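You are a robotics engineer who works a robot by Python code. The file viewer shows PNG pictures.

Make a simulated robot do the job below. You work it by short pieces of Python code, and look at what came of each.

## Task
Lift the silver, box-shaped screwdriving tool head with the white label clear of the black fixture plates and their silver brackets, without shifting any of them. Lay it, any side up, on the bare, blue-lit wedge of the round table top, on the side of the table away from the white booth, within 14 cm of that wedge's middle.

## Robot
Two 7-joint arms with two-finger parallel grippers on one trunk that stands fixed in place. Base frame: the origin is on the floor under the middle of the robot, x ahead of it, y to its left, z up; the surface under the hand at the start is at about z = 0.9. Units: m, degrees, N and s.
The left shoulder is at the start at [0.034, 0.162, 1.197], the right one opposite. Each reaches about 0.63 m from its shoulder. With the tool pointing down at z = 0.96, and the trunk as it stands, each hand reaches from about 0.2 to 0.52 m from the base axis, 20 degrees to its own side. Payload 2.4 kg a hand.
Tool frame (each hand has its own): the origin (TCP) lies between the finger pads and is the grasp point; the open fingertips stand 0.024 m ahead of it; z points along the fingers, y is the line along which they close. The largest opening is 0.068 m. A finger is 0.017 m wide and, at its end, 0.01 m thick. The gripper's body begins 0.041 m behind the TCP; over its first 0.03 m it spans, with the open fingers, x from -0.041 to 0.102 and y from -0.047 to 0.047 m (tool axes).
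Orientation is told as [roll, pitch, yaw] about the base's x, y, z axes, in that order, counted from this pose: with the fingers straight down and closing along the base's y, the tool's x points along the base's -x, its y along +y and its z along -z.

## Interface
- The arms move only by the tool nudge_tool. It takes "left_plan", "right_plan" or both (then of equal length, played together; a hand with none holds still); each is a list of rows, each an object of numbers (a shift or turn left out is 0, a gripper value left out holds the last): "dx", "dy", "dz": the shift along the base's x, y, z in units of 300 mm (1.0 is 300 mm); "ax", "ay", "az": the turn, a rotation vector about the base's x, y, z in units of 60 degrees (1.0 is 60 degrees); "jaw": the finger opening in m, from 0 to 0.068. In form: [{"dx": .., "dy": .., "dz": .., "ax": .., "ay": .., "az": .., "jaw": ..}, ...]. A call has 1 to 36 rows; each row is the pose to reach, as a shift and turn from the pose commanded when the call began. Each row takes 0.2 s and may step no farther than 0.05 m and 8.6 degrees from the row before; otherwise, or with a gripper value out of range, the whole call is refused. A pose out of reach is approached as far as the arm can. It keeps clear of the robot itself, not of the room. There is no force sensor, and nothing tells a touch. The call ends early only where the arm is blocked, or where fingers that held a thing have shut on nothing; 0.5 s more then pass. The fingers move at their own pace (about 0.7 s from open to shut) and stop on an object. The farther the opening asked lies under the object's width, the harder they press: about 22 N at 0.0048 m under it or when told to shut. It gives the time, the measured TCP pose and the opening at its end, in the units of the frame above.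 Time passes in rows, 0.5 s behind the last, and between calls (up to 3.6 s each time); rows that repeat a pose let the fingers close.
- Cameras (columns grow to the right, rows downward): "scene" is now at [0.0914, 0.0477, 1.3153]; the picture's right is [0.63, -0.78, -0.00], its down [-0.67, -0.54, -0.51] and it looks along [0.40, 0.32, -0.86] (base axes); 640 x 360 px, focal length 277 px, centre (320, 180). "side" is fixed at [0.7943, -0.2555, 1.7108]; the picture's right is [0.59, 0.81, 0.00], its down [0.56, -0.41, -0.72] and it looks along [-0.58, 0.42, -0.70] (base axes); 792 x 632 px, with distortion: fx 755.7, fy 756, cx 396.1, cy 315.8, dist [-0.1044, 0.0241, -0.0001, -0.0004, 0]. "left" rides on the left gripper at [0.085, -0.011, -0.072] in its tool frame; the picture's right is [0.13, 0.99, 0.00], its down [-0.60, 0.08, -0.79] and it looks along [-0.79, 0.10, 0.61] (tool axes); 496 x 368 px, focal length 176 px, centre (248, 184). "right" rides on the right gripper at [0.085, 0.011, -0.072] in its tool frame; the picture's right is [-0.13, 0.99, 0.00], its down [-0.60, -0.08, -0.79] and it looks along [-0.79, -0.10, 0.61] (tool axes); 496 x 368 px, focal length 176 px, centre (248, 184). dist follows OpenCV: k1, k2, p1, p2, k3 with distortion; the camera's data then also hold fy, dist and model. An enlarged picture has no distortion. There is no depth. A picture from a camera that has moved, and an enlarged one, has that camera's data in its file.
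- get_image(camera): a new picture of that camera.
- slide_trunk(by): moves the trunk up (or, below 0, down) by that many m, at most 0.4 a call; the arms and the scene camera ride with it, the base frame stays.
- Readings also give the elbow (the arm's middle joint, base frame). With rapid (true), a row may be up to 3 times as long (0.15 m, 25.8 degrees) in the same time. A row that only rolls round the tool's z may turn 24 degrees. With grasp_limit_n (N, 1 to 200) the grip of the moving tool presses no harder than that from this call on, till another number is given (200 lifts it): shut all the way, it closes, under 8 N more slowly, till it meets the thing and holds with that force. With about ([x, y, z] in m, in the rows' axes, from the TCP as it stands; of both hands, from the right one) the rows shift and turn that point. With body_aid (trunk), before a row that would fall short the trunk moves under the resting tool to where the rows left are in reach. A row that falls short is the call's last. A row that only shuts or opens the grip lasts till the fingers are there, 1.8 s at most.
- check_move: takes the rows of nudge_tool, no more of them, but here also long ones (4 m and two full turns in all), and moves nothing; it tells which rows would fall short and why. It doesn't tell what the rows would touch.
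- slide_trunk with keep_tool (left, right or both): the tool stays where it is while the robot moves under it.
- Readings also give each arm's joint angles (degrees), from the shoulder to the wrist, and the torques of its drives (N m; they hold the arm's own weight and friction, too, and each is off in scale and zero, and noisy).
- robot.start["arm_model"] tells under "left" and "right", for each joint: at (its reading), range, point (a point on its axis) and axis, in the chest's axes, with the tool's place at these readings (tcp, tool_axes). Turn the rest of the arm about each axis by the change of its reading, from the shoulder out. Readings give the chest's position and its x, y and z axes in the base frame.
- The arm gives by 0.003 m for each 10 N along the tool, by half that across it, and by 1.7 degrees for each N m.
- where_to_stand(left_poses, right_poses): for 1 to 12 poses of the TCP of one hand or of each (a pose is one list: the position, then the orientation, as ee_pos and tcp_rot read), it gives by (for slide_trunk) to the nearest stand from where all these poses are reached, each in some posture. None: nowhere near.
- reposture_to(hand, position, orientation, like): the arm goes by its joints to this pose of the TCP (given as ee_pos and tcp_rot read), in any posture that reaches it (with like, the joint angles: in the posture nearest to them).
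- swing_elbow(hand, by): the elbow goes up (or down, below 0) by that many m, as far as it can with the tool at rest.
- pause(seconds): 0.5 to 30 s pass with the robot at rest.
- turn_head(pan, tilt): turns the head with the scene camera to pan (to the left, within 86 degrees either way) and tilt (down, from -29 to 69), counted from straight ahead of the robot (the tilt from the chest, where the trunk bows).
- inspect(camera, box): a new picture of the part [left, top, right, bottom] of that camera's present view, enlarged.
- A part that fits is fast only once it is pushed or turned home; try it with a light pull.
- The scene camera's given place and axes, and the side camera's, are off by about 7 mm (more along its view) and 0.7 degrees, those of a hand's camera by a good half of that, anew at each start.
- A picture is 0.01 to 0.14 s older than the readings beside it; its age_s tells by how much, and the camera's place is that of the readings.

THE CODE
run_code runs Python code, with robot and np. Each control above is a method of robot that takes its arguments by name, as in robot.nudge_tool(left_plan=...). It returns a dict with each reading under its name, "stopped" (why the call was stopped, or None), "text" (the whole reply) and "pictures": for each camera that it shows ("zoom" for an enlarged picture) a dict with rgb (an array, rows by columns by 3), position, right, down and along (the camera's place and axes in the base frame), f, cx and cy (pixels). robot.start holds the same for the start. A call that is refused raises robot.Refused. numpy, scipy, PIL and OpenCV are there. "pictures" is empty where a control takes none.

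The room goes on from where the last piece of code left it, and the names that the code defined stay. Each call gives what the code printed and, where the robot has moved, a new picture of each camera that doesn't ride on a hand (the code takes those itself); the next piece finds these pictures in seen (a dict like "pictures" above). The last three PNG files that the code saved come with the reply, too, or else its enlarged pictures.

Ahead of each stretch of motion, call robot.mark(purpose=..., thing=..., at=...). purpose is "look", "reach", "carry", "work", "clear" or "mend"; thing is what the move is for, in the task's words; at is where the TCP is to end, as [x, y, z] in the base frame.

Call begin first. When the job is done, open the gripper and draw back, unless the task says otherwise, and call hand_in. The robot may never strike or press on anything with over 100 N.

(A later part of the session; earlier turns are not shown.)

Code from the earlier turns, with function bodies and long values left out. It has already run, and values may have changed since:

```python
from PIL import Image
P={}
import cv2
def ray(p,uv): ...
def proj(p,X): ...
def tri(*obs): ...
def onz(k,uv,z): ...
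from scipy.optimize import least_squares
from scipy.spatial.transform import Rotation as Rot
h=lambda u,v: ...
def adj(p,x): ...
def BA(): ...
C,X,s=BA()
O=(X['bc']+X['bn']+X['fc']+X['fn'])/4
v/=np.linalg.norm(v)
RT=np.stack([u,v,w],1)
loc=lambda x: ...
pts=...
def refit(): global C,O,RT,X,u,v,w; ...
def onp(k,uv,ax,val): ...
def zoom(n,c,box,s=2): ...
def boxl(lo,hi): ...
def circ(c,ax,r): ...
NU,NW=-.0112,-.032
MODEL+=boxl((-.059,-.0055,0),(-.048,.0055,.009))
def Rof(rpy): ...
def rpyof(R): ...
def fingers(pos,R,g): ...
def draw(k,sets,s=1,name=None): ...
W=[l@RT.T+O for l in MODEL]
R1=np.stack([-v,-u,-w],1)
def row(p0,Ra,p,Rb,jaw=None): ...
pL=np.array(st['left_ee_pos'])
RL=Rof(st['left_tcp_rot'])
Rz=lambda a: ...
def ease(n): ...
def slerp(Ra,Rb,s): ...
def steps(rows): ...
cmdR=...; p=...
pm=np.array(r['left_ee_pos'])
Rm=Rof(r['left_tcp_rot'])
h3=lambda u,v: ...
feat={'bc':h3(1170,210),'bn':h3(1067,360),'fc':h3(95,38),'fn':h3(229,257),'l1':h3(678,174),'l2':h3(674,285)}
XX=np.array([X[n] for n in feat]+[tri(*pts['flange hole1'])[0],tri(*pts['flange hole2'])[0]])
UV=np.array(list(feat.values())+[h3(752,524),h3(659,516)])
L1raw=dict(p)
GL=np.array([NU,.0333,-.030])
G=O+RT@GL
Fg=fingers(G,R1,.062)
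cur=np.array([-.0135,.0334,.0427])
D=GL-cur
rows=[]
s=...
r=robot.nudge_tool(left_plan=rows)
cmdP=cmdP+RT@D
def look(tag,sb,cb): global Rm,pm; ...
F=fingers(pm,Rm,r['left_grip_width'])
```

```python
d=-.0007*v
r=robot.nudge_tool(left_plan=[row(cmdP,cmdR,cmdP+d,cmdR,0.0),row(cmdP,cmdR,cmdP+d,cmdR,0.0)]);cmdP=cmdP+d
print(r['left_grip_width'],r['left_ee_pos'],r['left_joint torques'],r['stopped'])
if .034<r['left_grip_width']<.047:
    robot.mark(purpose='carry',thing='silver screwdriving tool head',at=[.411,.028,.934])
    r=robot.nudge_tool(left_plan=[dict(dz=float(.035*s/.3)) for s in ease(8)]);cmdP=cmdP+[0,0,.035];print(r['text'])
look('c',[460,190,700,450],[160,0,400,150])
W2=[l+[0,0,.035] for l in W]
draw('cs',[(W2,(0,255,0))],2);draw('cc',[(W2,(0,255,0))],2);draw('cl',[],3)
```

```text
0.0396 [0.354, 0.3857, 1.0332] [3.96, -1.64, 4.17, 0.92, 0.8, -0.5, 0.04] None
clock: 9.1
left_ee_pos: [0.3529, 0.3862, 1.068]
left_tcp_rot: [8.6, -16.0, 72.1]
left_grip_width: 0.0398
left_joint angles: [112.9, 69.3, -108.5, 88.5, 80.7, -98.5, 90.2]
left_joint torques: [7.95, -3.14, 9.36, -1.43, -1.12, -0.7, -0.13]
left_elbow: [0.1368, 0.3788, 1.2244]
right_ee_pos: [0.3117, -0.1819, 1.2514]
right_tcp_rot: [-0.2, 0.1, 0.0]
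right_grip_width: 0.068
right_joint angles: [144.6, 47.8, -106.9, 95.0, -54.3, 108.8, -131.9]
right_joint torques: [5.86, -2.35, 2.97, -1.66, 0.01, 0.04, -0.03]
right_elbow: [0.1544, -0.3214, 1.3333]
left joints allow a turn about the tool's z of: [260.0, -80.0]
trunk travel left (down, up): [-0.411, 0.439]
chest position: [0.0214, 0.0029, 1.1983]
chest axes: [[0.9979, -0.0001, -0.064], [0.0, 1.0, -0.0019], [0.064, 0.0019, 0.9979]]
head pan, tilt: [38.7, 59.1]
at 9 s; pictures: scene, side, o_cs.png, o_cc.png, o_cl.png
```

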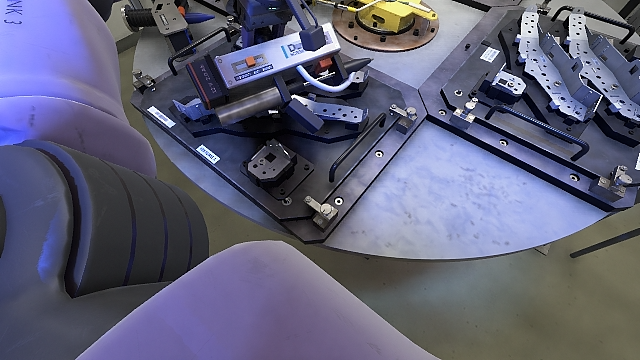

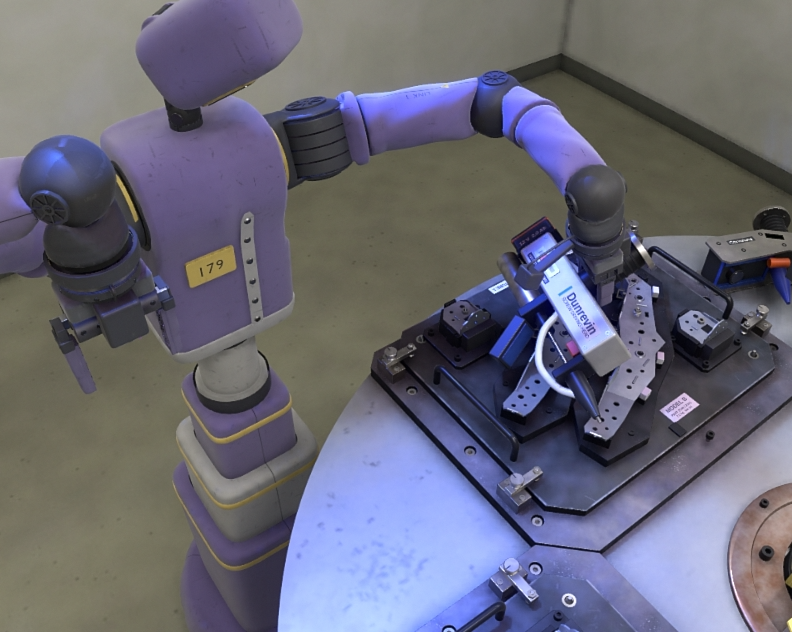

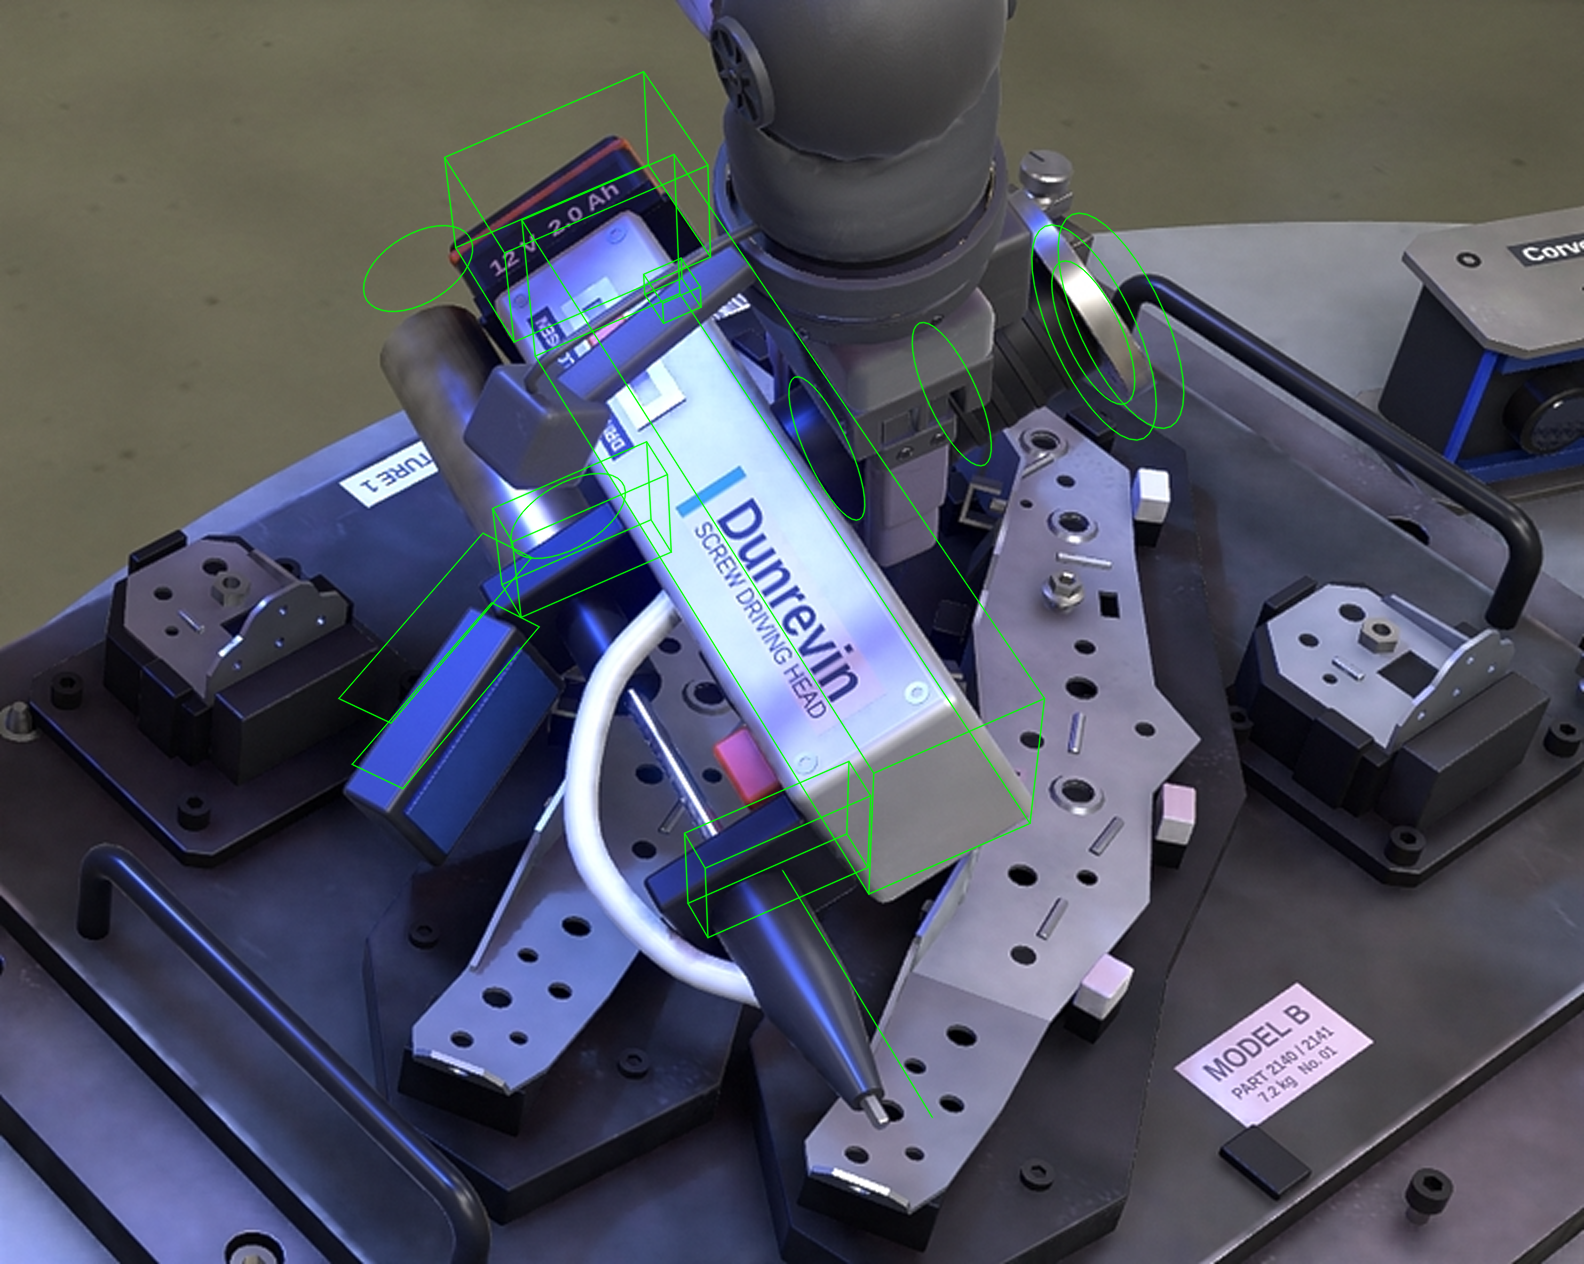

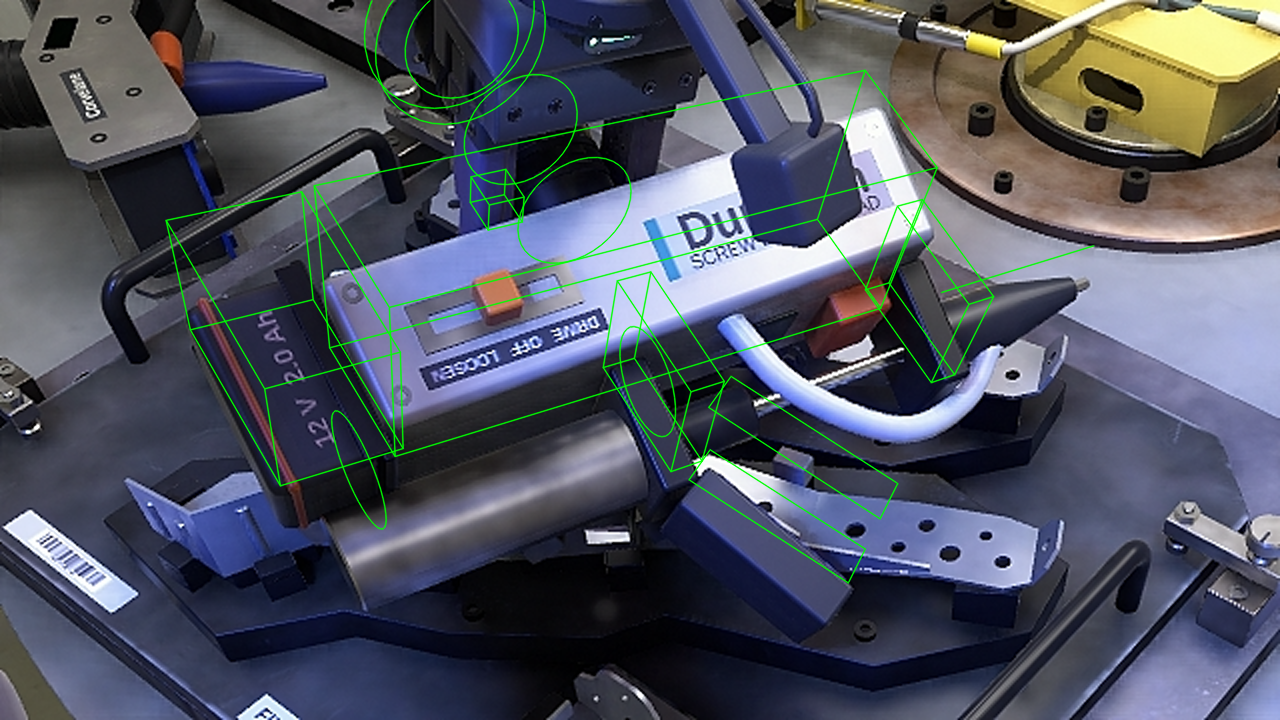

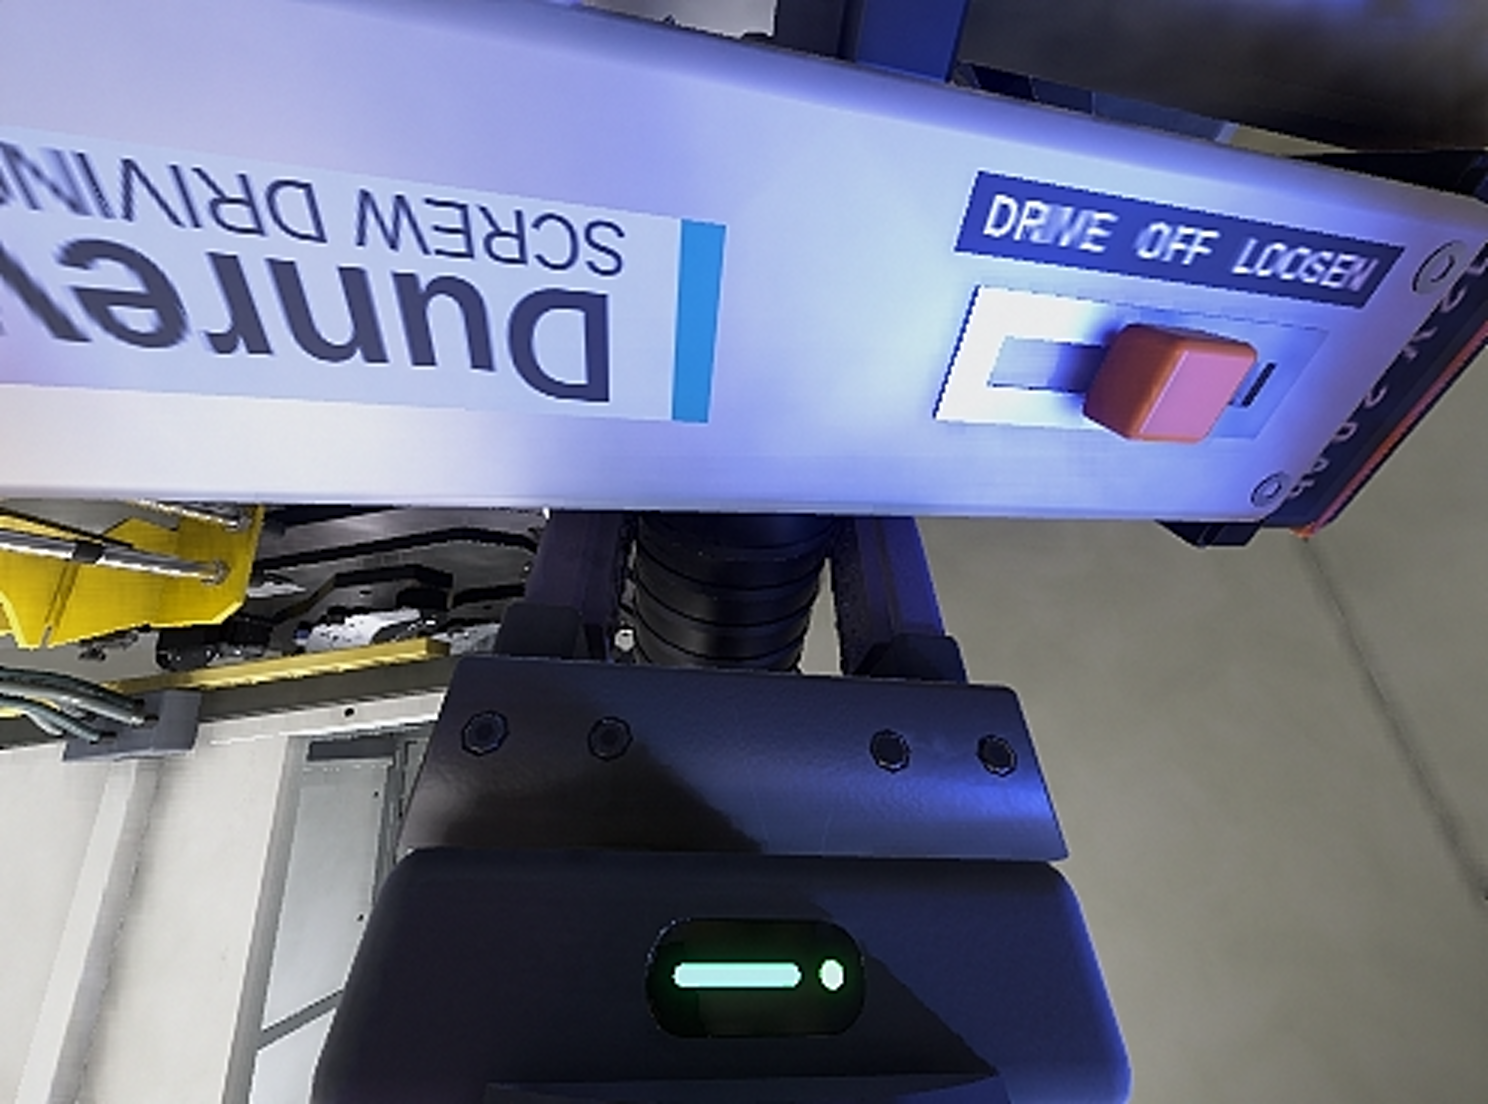

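```python
FL={n:loc(X[n]).astype(float) for n in('bc','bn','fc','fn','l1','l2','tip')}
FL['d1']=onp('t1',h(601,625),2,0);FL['d2']=onp('t1',h(636,608),2,0);FL['d3']=onp('t1',h(474,353),2,0);FL['d4']=onp('t1',h(440,368),2,0)
FL['c4']=loc(tri(*pts['cam top 4'])[0]);FL['c3']=loc(tri(*pts['cam top 3'])[0])
# hand camera in the hand's frame, from the picture above the tool
Hp=O+RT@cur
HC={k:R1.T@P['L1'][k] for k in('right','down','along')};HC['position']=R1.T@(P['L1']['position']-Hp)
def handcam(k,p,R):
    q=dict(P[k])
    for a in('right','down','along'):q[a]=R@HC[a]
    q['position']=p+R@HC['position'];P[k]=q
def fitpose(obs,O0,R0_):
    def res(x):
        R=Rot.from_rotvec(x[3:]).as_matrix()@R0_
        return np.concatenate([proj(P[k],O0+x[:3]+R@FL[n])[0]-q for k,n,q in obs])
    s=least_squares(res,np.zeros(6),loss='soft_l1');print('res',s.fun.round(1))
    return O0+s.x[:3],Rot.from_rotvec(s.x[3:]).as_matrix()@R0_
pT=G-.0007*v+[0,0,.034]
handcam('cl',pT,Rm)
o1=[('cs','bc',h(519,301)),('cs','bn',h(617,235)),('cs','fc',h(807,764)),('cs','fn',h(916,692)),('cs','l1',h(676,505)),('cs','l2',h(738,466)),('cs','tip',h(884,1123)),
('cc','bc',h(402,396)),('cc','bn',h(352,293)),('cc','fc',h(909,222)),('cc','fn',h(873,129)),('cc','l1',h(672,282)),('cc','l2',h(643,223)),('cc','tip',h(1087,283))]
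o2=[('cl','bc',h3(1440,267)),('cl','bn',h3(1270,490)),('cl','l1',h3(726,226)),('cl','l2',h3(707,423)),('cl','d1',h3(979,170)),('cl','d2',h3(954,251)),('cl','d3',h3(1362,305)),('cl','d4',h3(1406,246))]
for o in(o1,o2):
    O2,RT2=fitpose(o,O,RT);print(O2,Rot.from_matrix(RT2).as_euler('xyz',degrees=True),'rel',np.degrees(Rot.from_matrix(RT.T@RT2).as_rotvec()),'TCP in tool',(pT-O2)@RT2)
O2,RT2=fitpose(o1,O,RT)
for n,q in dict(flangetop=(NU,.102,0),flangetop2=(NU,.11,0),bodybot=(NU,.023,-.064),com=(-.015,0,-.032)).items():print(n,((O2+RT2@q-pT)@Rm).round(4))
for q in[(-.09,-.02,-.064),(-.09,.02,-.064),(-.04,-.02,-.064),(0,-.02,-.064),(.09,-.02,-.064),(.05,.02,-.064),(-.018,-.066,-.051),(-.12,-.052,-.049),(-.06,-.052,-.049),(.015,-.123,-.051),(-.13,-.028,-.053),(-.015,0,-.032)]:
    print(q,(O+RT@q).round(3),(O2+RT2@q).round(3))
print('fingertip edge in tool',((pT+Rm@[.0085,0,.024]-O2)@RT2).round(4))
def fk(q,side='left'):
    m=robot.start['arm_model'][side];pt=np.array(m['point']+[m['tcp']]);ax=np.array(m['axis']);dq=np.radians(np.array(q)-m['at'])
    for i in range(7):
        R=Rot.from_rotvec(ax[i]*dq[i]).as_matrix();pt[i+1:]=(pt[i+1:]-pt[i])@R.T+pt[i];ax[i+1:]=ax[i+1:]@R.T
    A=np.array(r['chest axes']);return pt@A+r['chest position'],ax@A
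pt,ax=fk(r['left_joint angles']);com=O2+RT2@[-.015,0,-.032]
print('torque per kg',[round(float(ax[i]@np.cross(com-pt[i],[0,0,9.81])),2) for i in range(7)])
W2=[l@RT2.T+O2 for l in MODEL];F=fingers(pT,Rm,.04)
zoom('cs2','side',[560,205,680,320])
draw('cs2',[(W2,(0,255,0)),(F,(255,255,0))],1.5)
```

```text
res [-0.  -1.6  0.2 -0.7 -1.3 -0.9  0.5  0.8 -1.1  1.1  0.4 -0.1  2.   3.8
 -0.8 -0.1 -0.3  0.4  1.6 -0.8  0.3  0.3 -1.   0.6 -0.5  0.5  0.9 -0.5]
[0.34418283 0.33653844 1.06941933] [ 33.17007771   1.90186483 -20.20495259] rel [17.84819335 -7.87616687 -1.21414736] TCP in tool [-0.00832806  0.04014635 -0.02806926]
res [ 0.3  0.1 -0.4 -0.  -0.4 -0.5  0.6  0.3 -0.9  0.8  0.9 -0.6  0.6 -0.4
 -0.5  0.3]
[0.34516036 0.33490444 1.07011594] [ 34.0866383    1.61620694 -20.07434182] rel [18.7395827  -8.0947219  -0.91327483] TCP in tool [-0.00968275  0.0403125  -0.02996481]
res [-0.  -1.6  0.2 -0.7 -1.3 -0.9  0.5  0.8 -1.1  1.1  0.4 -0.1  2.   3.8
 -0.8 -0.1 -0.3  0.4  1.6 -0.8  0.3  0.3 -1.   0.6 -0.5  0.5  0.9 -0.5]
flangetop [-0.0508  0.0063 -0.0447]
flangetop2 [-0.0585  0.0062 -0.0471]
bodybot [ 0.0056 -0.002   0.0395]
com [0.0368 0.0064 0.0166]
(-0.09, -0.02, -0.064) [0.26  0.369 0.999] [0.264 0.385 1.008]
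(-0.09, 0.02, -0.064) [0.272 0.405 1.01 ] [0.276 0.417 1.03 ]
(-0.04, -0.02, -0.064) [0.308 0.355 0.992] [0.311 0.368 1.006]
(0, -0.02, -0.064) [0.346 0.344 0.986] [0.348 0.354 1.005]
(0.09, -0.02, -0.064) [0.431 0.32  0.973] [0.433 0.323 1.002]
(0.05, 0.02, -0.064) [0.405 0.367 0.989] [0.408 0.368 1.025]
(-0.018, -0.066, -0.051) [0.316 0.303 0.989] [0.315 0.318 0.991]
(-0.12, -0.052, -0.049) [0.223 0.343 1.01 ] [0.224 0.363 1.004]
(-0.06, -0.052, -0.049) [0.28  0.327 1.001] [0.28  0.342 1.002]
(0.015, -0.123, -0.051) [0.33  0.242 0.969] [0.329 0.262 0.959]
(-0.13, -0.028, -0.053) [0.22  0.369 1.014] [0.222 0.387 1.014]
(-0.015, 0, -0.032) [0.34  0.357 1.024] [0.335 0.358 1.043]
fingertip edge in tool [-0.011   0.0248 -0.0482]
torque per kg [2.93, -0.64, 2.1, -0.22, -0.16, -0.28, -0.06]
at 9 s; pictures: cs2.png, o_cs2.png
```

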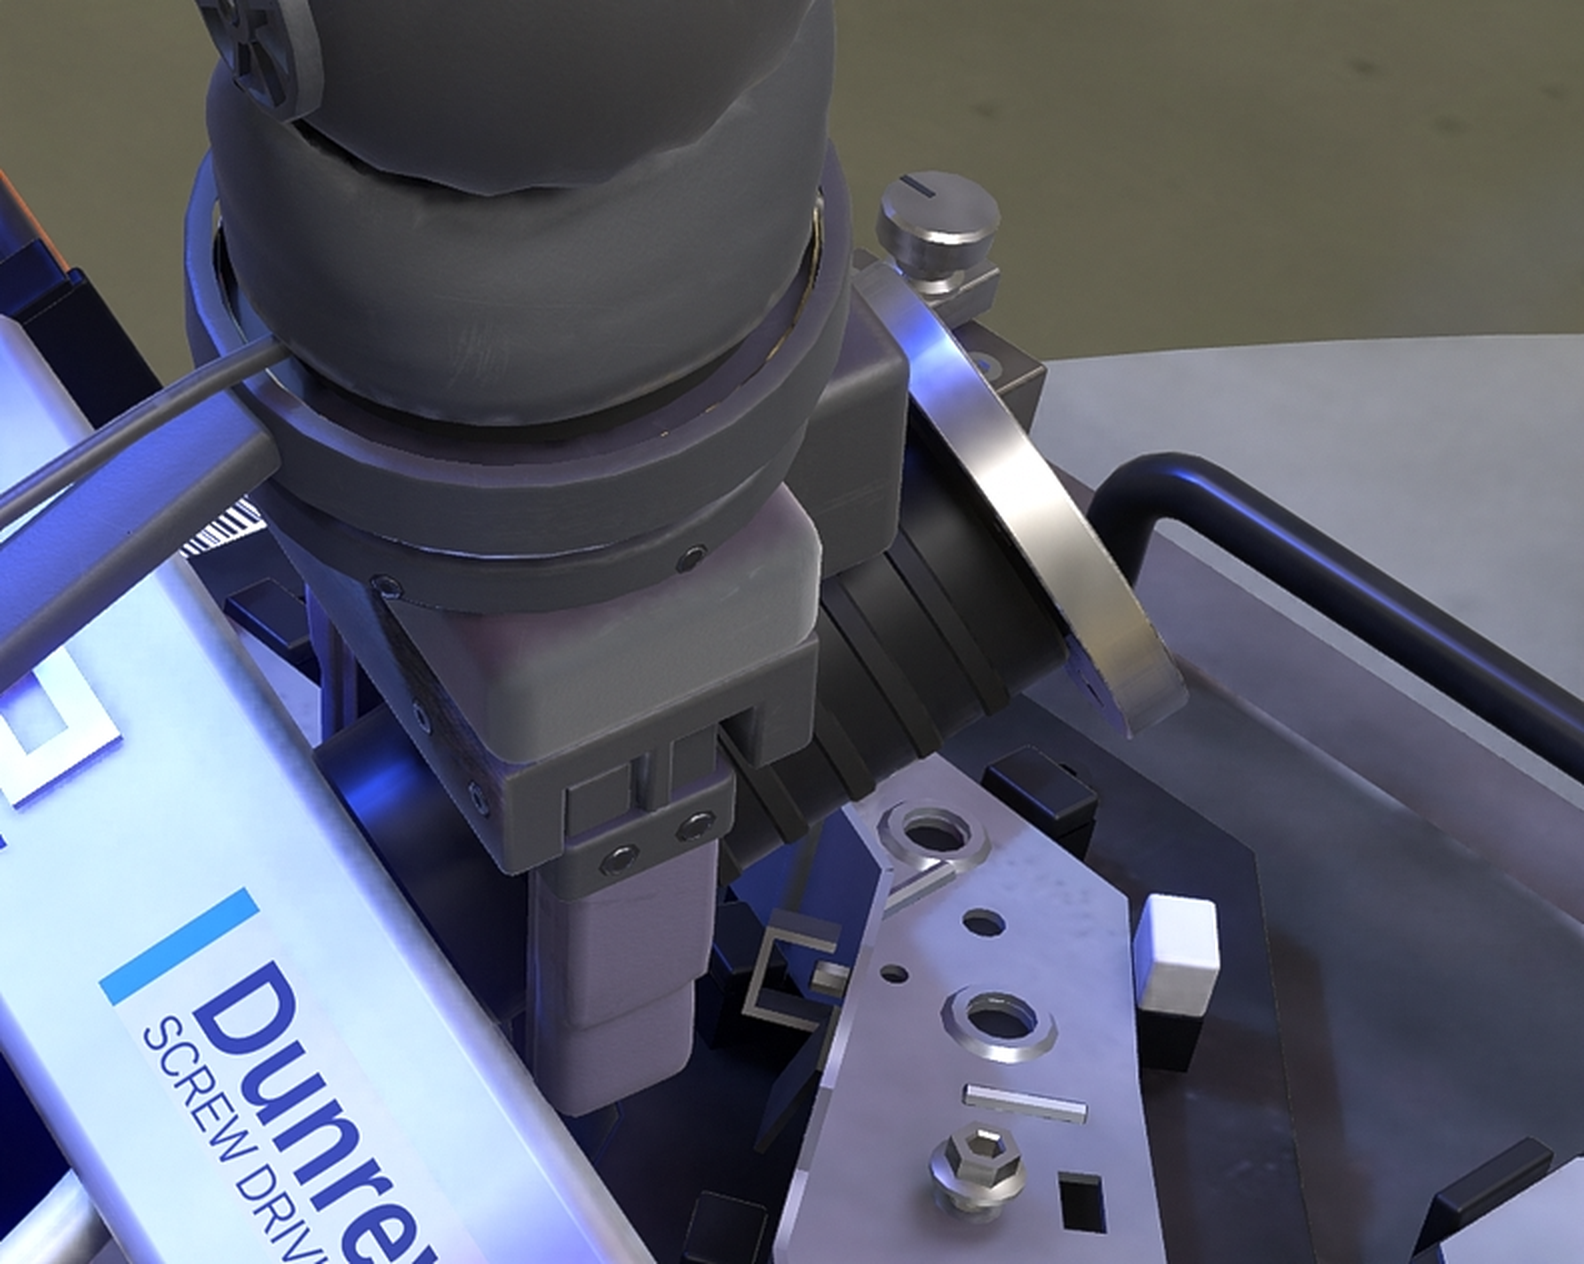

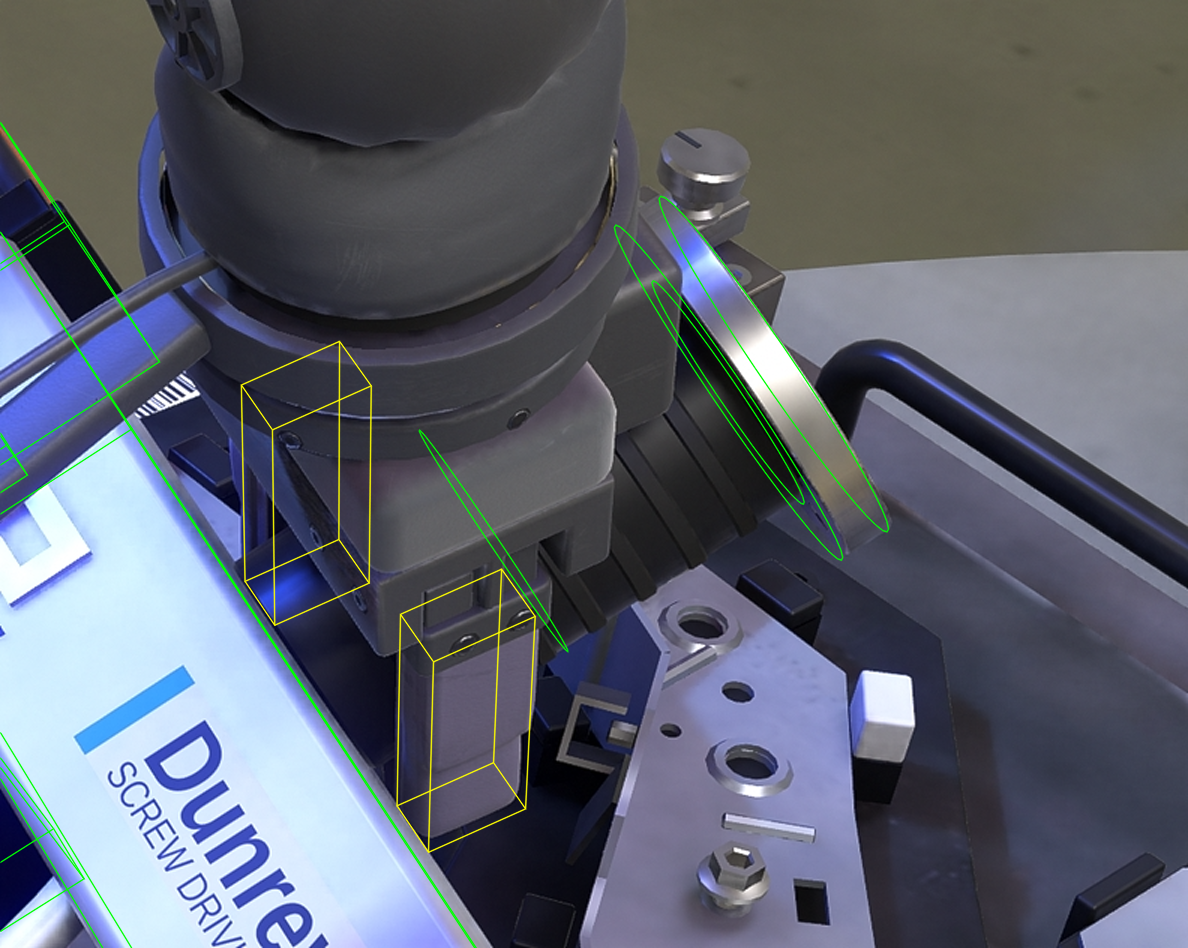

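```python
zoom('t2b','side',[500,310,670,450]);zoom('t3b','scene',[180,5,390,140]);zoom('z2b','scene',[160,0,400,160]);zoom('t1b','side',[475,215,675,375])
def shift(a,b,c,hs=22,rg=25):
    A=cv2.cvtColor(P[a]['rgb'],cv2.COLOR_RGB2GRAY);B=cv2.cvtColor(P[b]['rgb'],cv2.COLOR_RGB2GRAY)
    x,y=map(int,c);T=A[y-hs:y+hs,x-hs:x+hs];x0,y0=max(0,x-hs-rg),max(0,y-hs-rg);S=B[y0:y+hs+rg,x0:x+hs+rg]
    M=cv2.matchTemplate(cv2.resize(S,None,fx=4,fy=4,interpolation=cv2.INTER_CUBIC),cv2.resize(T,None,fx=4,fy=4,interpolation=cv2.INTER_CUBIC),cv2.TM_CCOEFF_NORMED);_,m,_,l=cv2.minMaxLoc(M)
    return (l[0]/4+x0-(x-hs),l[1]/4+y0-(y-hs),round(m,2))
for n,c in dict(br1end=(85,415),br1=(140,345),br2=(520,450),br2b=(640,190),bolt=(228,448),bolt2=(604,552)).items():print(n,shift('t2','t2b',c))
for n,c in dict(br1end=(478,262),br1back=(110,240),label=(55,262),clamp=(600,262),bolt=(505,87)).items():print(n,shift('z2','z2b',c,18,15))
a=np.concatenate([P['z2']['rgb'],P['z2b']['rgb']],0);Image.fromarray(a).resize((1280,1440),Image.LANCZOS).save('cmp1.png')
a=np.concatenate([P['t2']['rgb'],P['t2b']['rgb']],1);Image.fromarray(a).save('cmp2.png')
zoom('u1','scene',[165,70,295,143])
Image.fromarray((255*(P['u1']['rgb']/255)**.55).astype(np.uint8)).resize((1280,720),Image.LANCZOS).save('u1.png')
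```

```text
br1end (10.5, -2.5, 0.98)
br1 (9.25, -2.75, 0.9)
br2 (0.25, -0.25, 0.99)
br2b (-0.75, 0.75, 0.99)
bolt (0.0, 0.0, 0.87)
bolt2 (0.0, 0.0, 1.0)
br1end (-3.25, -2.0, 0.97)
br1back (-3.25, 0.75, 0.94)
label (-1.0, 0.75, 0.98)
clamp (-0.75, 0.5, 0.96)
bolt (-0.75, 0.0, 0.99)
at 9 s; pictures: cmp1.png, cmp2.png, u1.png
```

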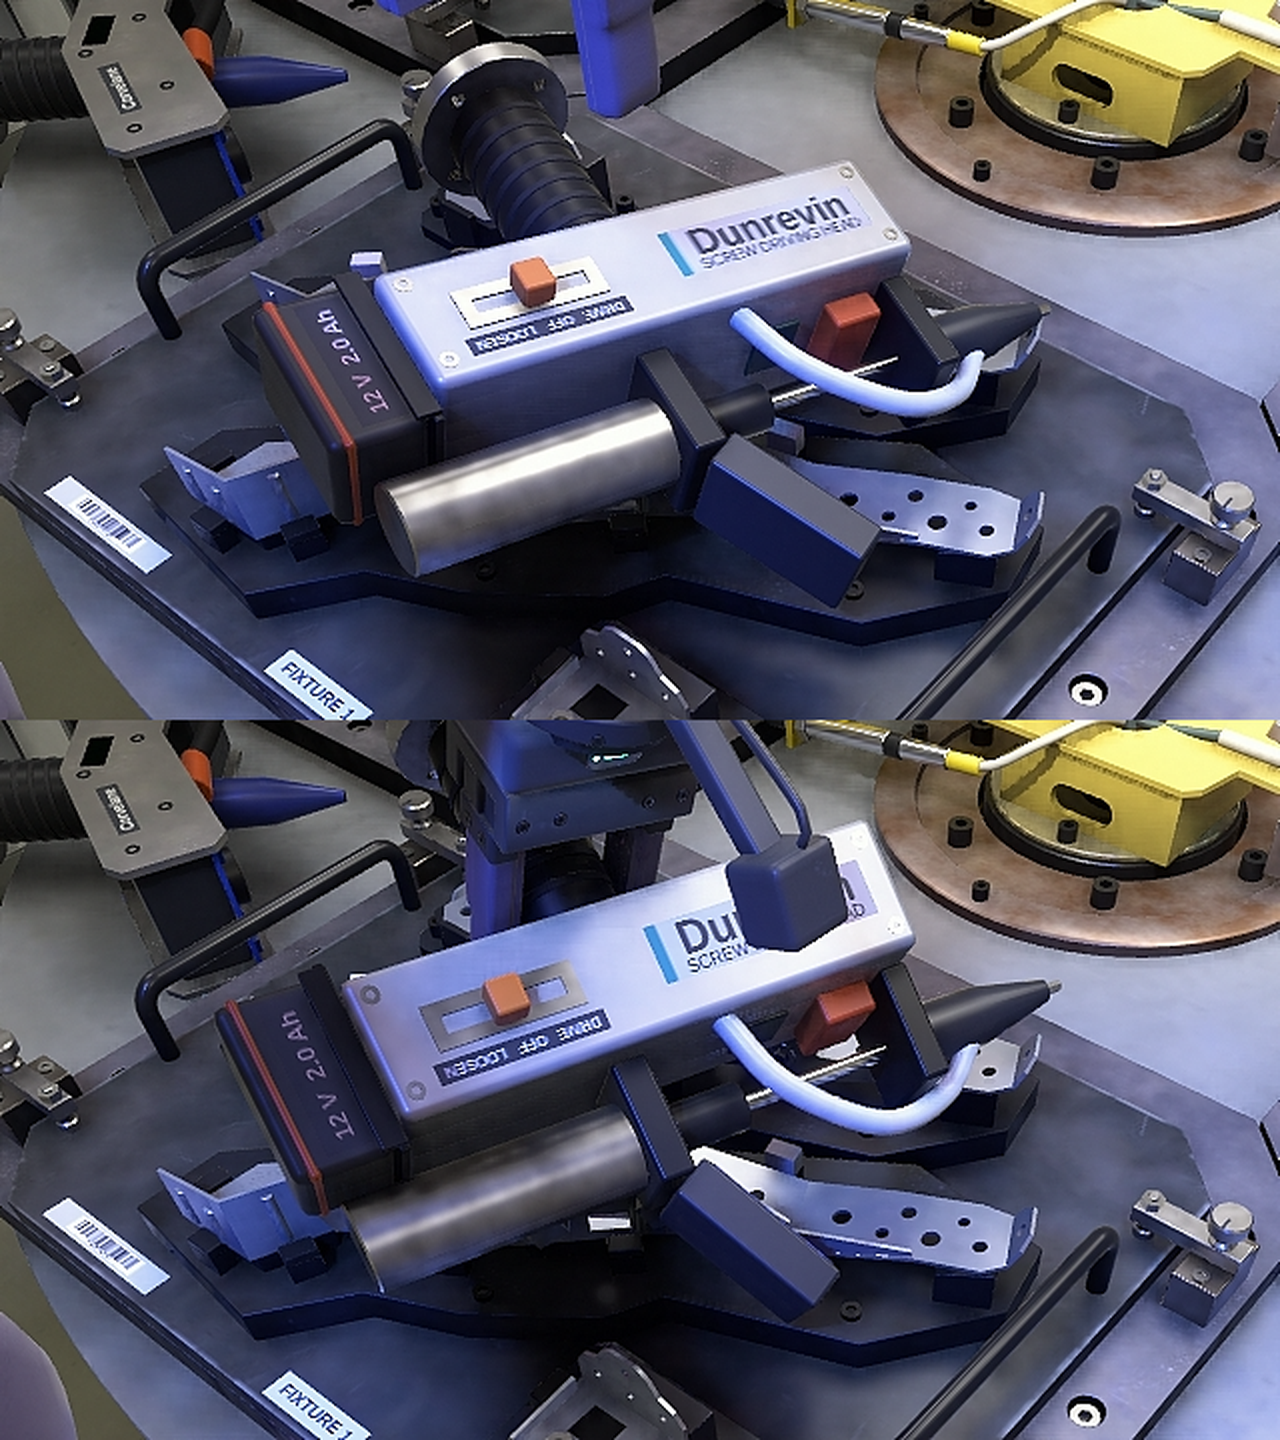

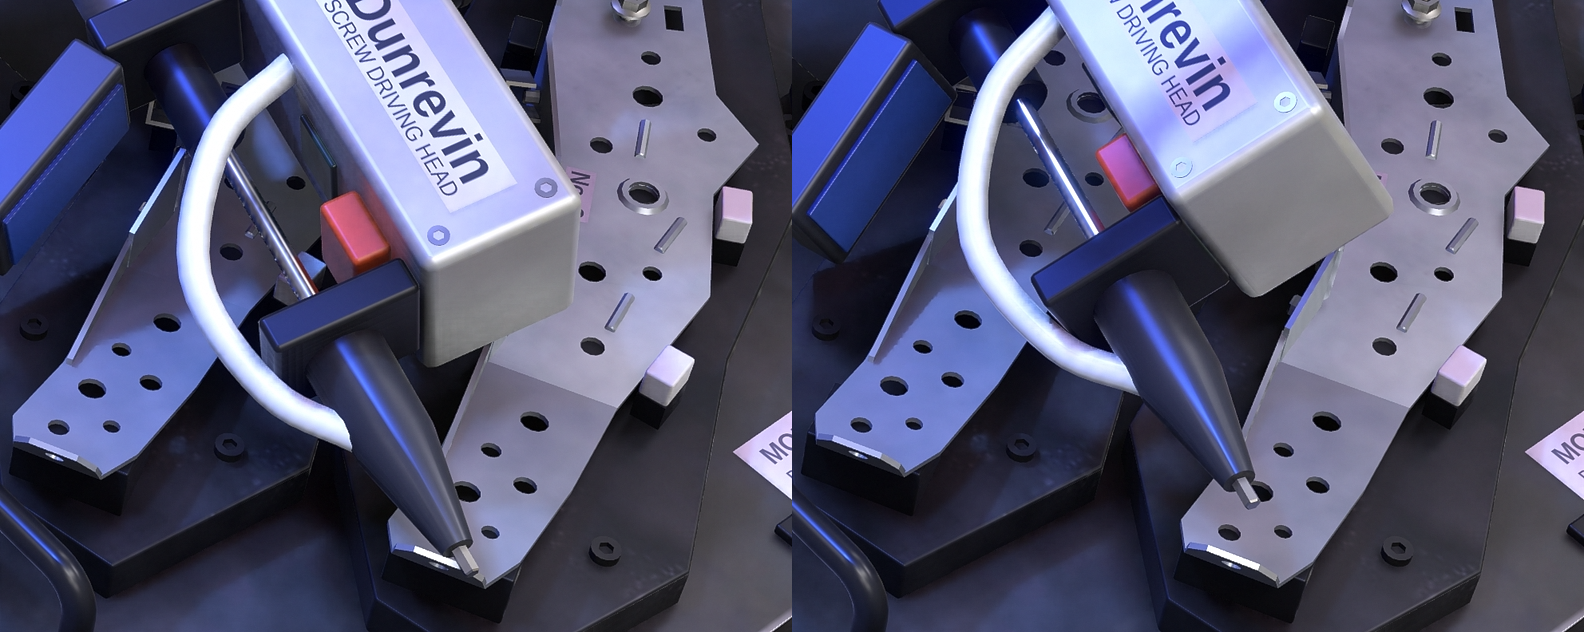

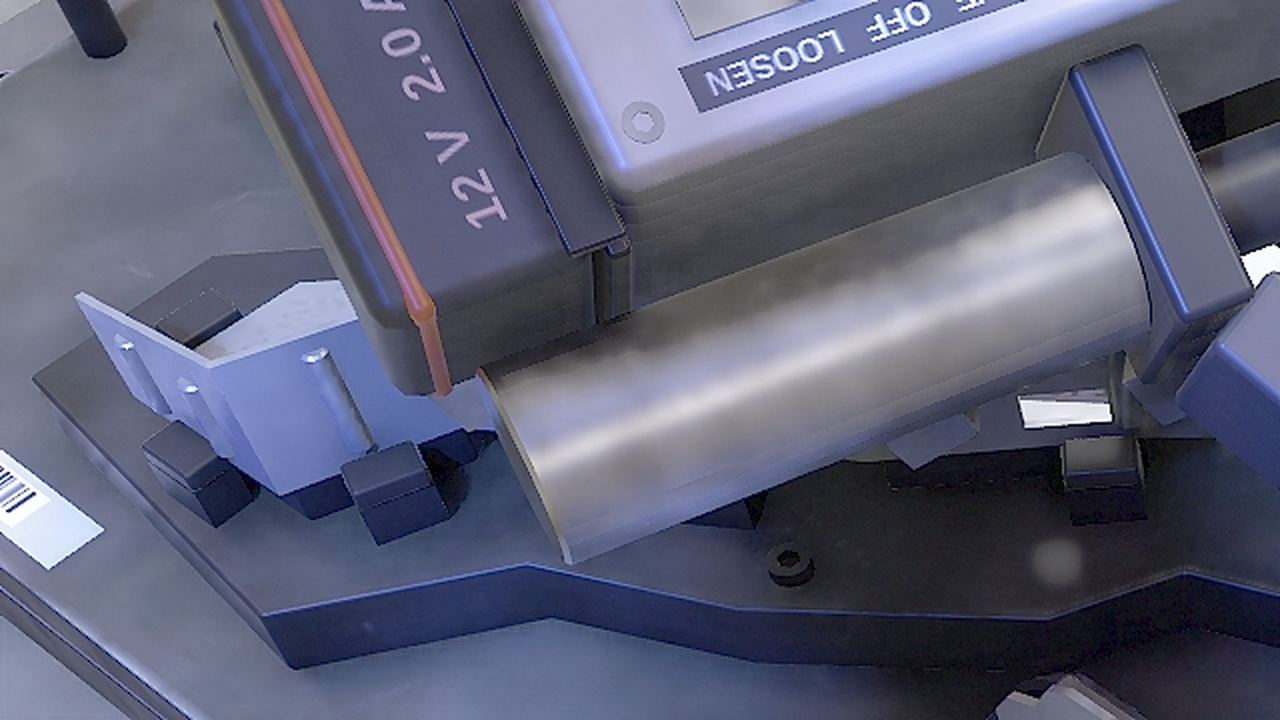

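```python
data=[('start','left',[131.3,75.8,-98.9,100.1,104.7,-115.6,27],[3.38,-3.77,4.53,-0.63,0.07,-0.04,-0.02]),
('startR','right',[121.4,11.3,-74.8,75.4,-66.4,115.1,-106.8],[7.62,0.16,2.99,-1.11,0.08,0.0,0.05]),
('R2','right',[144.5,47.6,-106.9,94.7,-54.4,108.7,-132.0],[5.7,-2.6,2.8,-1.8,0.03,0.05,-0.01]),
('pre','left',[118.8,65.5,-109.3,88.2,84.8,-103.7,91.9],[4.29,-2.88,4.96,-0.42,-0.11,-0.12,0.01]),
('down','left',[108.9,68.7,-111.4,87.6,80.2,-92.2,91.4],[3.73,-2.58,4.14,0.51,0.55,-0.09,-0.05]),
('closed','left',[108.9,68.7,-111.4,87.6,80.2,-92.2,91.4],[3.96,-1.64,4.17,0.92,0.8,-0.5,0.04]),
('lift','left',r['left_joint angles'],r['left_joint torques'])]
def greg(q,side):
    pt,ax=fk(q,side);cs=[((pt[1]+pt[3])/2,3),((pt[3]+pt[5])/2,4),(pt[5],5),((pt[5]+pt[7])/2,7)]
    return np.array([[ax[i]@np.cross(c-pt[i],[0,0,9.81]) if i<n else 0 for c,n in cs] for i in range(7)])
A=np.vstack([greg(q,s_) for _,s_,q,t in data[:4]]);b=np.concatenate([t for *_,t in data[:4]])
ms=np.linalg.lstsq(A,b,rcond=None)[0];print(ms)
wt=1/np.array([.4,.4,.25,.25,.1,.1,.06])
def wrench(q,t):
    pt,ax=fk(q);e=np.array(t)-greg(q,'left')@ms
    J=np.array([np.r_[np.cross(ax[i],pt[7]-pt[i]),ax[i]] for i in range(7)])
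    x=np.linalg.lstsq(J*wt[:,None],e*wt,rcond=None)[0]
    return x,np.sqrt(np.diag(np.linalg.inv((J*wt[:,None]).T@(J*wt[:,None]))))
for n,s_,q,t in data:
    print(n,(np.array(t)-greg(q,s_)@ms).round(2))
    if s_=='left':x,sd=wrench(q,t);print('    hand exerts',x.round(2),sd.round(2))
```

```text
[-2.44004517e+02  2.47464559e+02 -1.22461359e+02  3.72083297e-02]
start [-1.05 -0.17  1.36 -0.12  0.03 -0.04 -0.02]
    hand exerts [ 0.02  0.11  2.7  -0.05  0.03 -0.02] [1.92 0.97 1.28 0.17 0.32 0.06]
startR [ 0.39 -0.61  0.11 -0.22  0.18  0.    0.05]
R2 [ 0.18 -0.27 -0.07 -0.34  0.13  0.05 -0.01]
pre [-1.85 -0.54  1.41  0.05 -0.13 -0.12  0.01]
    hand exerts [ 2.63 -1.13  1.46  0.19  0.42  0.13] [2.37 0.91 0.89 0.17 0.38 0.13]
down [-2.29 -1.02  0.57  0.84  0.53 -0.09 -0.05]
    hand exerts [ 1.65 -3.93 -1.63  0.18  0.49  0.1 ] [2.4  0.94 0.89 0.18 0.39 0.14]
closed [-2.06 -0.08  0.6   1.25  0.78 -0.5   0.04]
    hand exerts [-5.72 -5.36  0.44  0.2  -0.27 -0.05] [2.4  0.94 0.89 0.18 0.39 0.14]
lift [ 2.04 -1.19  5.76 -1.1  -1.14 -0.7  -0.13]
    hand exerts [ 5.23  2.57 19.01 -0.17  0.95  0.18] [2.37 0.94 0.86 0.18 0.38 0.14]
at 9 s; pictures: none, as the robot has not moved
```

```python
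def onh(k,uv,ax,val,p,R):
    o,d=ray(P[k],uv);o=(o-p)@R;d=d@R
    return (o+d*(val-o[ax])/d[ax]).round(4)
for q in[(487,340),(560,312),(470,443),(541,410)]:print('box',onh('g2',q,0,-.041,pL,RL))
print('rail bottom',onh('g2',(370,432),1,-.037,pL,RL))
for q in[(893,550),(908,370),(822,590)]:print('now box',onh('cs2',h(*q),1,-.015,pT,Rm))
for q in[(507,873),(812,742)]:print('now rail',onh('cs2',h(*q),1,-.037,pT,Rm))
piv=np.array([.005,0,.022])
fl=circ((NU,.102,NW),1,.0315)[0];nk=np.concatenate([circ((NU,vv,NW),1,.0205)[0] for vv in np.arange(.05,.102,.002)])
for a in(0,4,6,8,10,12):
    Rr=Rot.from_rotvec([0,-np.radians(a),0]).as_matrix()
    f_=((fl@RT2.T+O2-pT)@Rm-piv)@Rr.T+piv;n_=((nk@RT2.T+O2-pT)@Rm-piv)@Rr.T+piv
    print(a,f_[f_[:,2].argmin()].round(4),n_[n_[:,0]>-.041][:,2].min().round(4))
```

```text
box [-0.041  -0.0197 -0.0825]
box [-0.041   0.0098 -0.0807]
box [-0.041  -0.0188 -0.0476]
box [-0.041   0.0102 -0.0474]
rail bottom [-0.019  -0.037  -0.0464]
now box [-0.039  -0.015  -0.0435]
now box [-0.0391 -0.015  -0.0768]
now box [-0.0302 -0.015  -0.0418]
now rail [ 0.0214 -0.037  -0.0502]
now rail [-0.016  -0.037  -0.0491]
0 [-0.0509  0.0024 -0.0445] -0.0298
4 [-0.0461  0.0024 -0.0482] -0.0343
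6 [-0.0436  0.0024 -0.05  ] -0.0367
8 [-0.0411  0.0024 -0.0516] -0.0391
10 [-0.0385  0.0024 -0.0532] -0.0416
12 [-0.0358  0.0024 -0.0547] -0.0441
at 9 s; pictures: none, as the robot has not moved
```

```python
pv=cmdP+cmdR@piv
rows=[]
for s in ease(12):
    ang=13*min(1,s/.8)
    R=cmdR@Rot.from_rotvec([0,np.radians(ang),0]).as_matrix()
    t=max(0,(s-.45)/.55)
    p=pv+np.array([0,-.003*min(1,s/.45),.014*t**1.3])-R@piv
    rows.append(row(cmdP,cmdR,p,R))
print(rpyof(R),p,steps(rows))
robot.mark(purpose='mend',thing='silver screwdriving tool head',at=[float(x) for x in p])
r=robot.nudge_tool(left_plan=rows);print(r['text']);pT=pT+p-cmdP;cmdP,cmdR=p,R
look('d',[460,190,700,450],[160,0,400,150])
```

```text
[ 8.55619848 -2.66124155 73.75578937] [0.35710846 0.3890397  1.08039031] (np.float64(0.0031), np.float64(2.1))
clock: 12.6
left_ee_pos: [0.3554, 0.3877, 1.0819]
left_tcp_rot: [8.4, -3.7, 73.8]
left_grip_width: 0.0398
left_joint angles: [112.9, 67.0, -105.6, 76.1, 91.5, -101.7, 81.7]
left_joint torques: [7.88, -3.79, 9.18, -1.18, 0.45, -0.74, -0.16]
left_elbow: [0.144, 0.3727, 1.2289]
right_ee_pos: [0.3116, -0.1823, 1.2513]
right_tcp_rot: [-0.1, 0.1, 0.0]
right_grip_width: 0.068
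right_joint angles: [144.7, 48.1, -106.9, 95.3, -54.4, 108.8, -131.9]
right_joint torques: [5.78, -3.09, 2.7, -1.69, 0.04, 0.0, 0.05]
right_elbow: [0.1536, -0.324, 1.3327]
left joints allow a turn about the tool's z of: [250.0, -90.0]
trunk travel left (down, up): [-0.411, 0.439]
chest position: [0.0218, 0.0031, 1.1989]
chest axes: [[0.9979, -0.0002, -0.0643], [0.0, 1.0, -0.0026], [0.0643, 0.0026, 0.9979]]
head pan, tilt: [38.7, 59.1]
at 13 s; pictures: scene, side, ds.png, dc.png, dl.png
```

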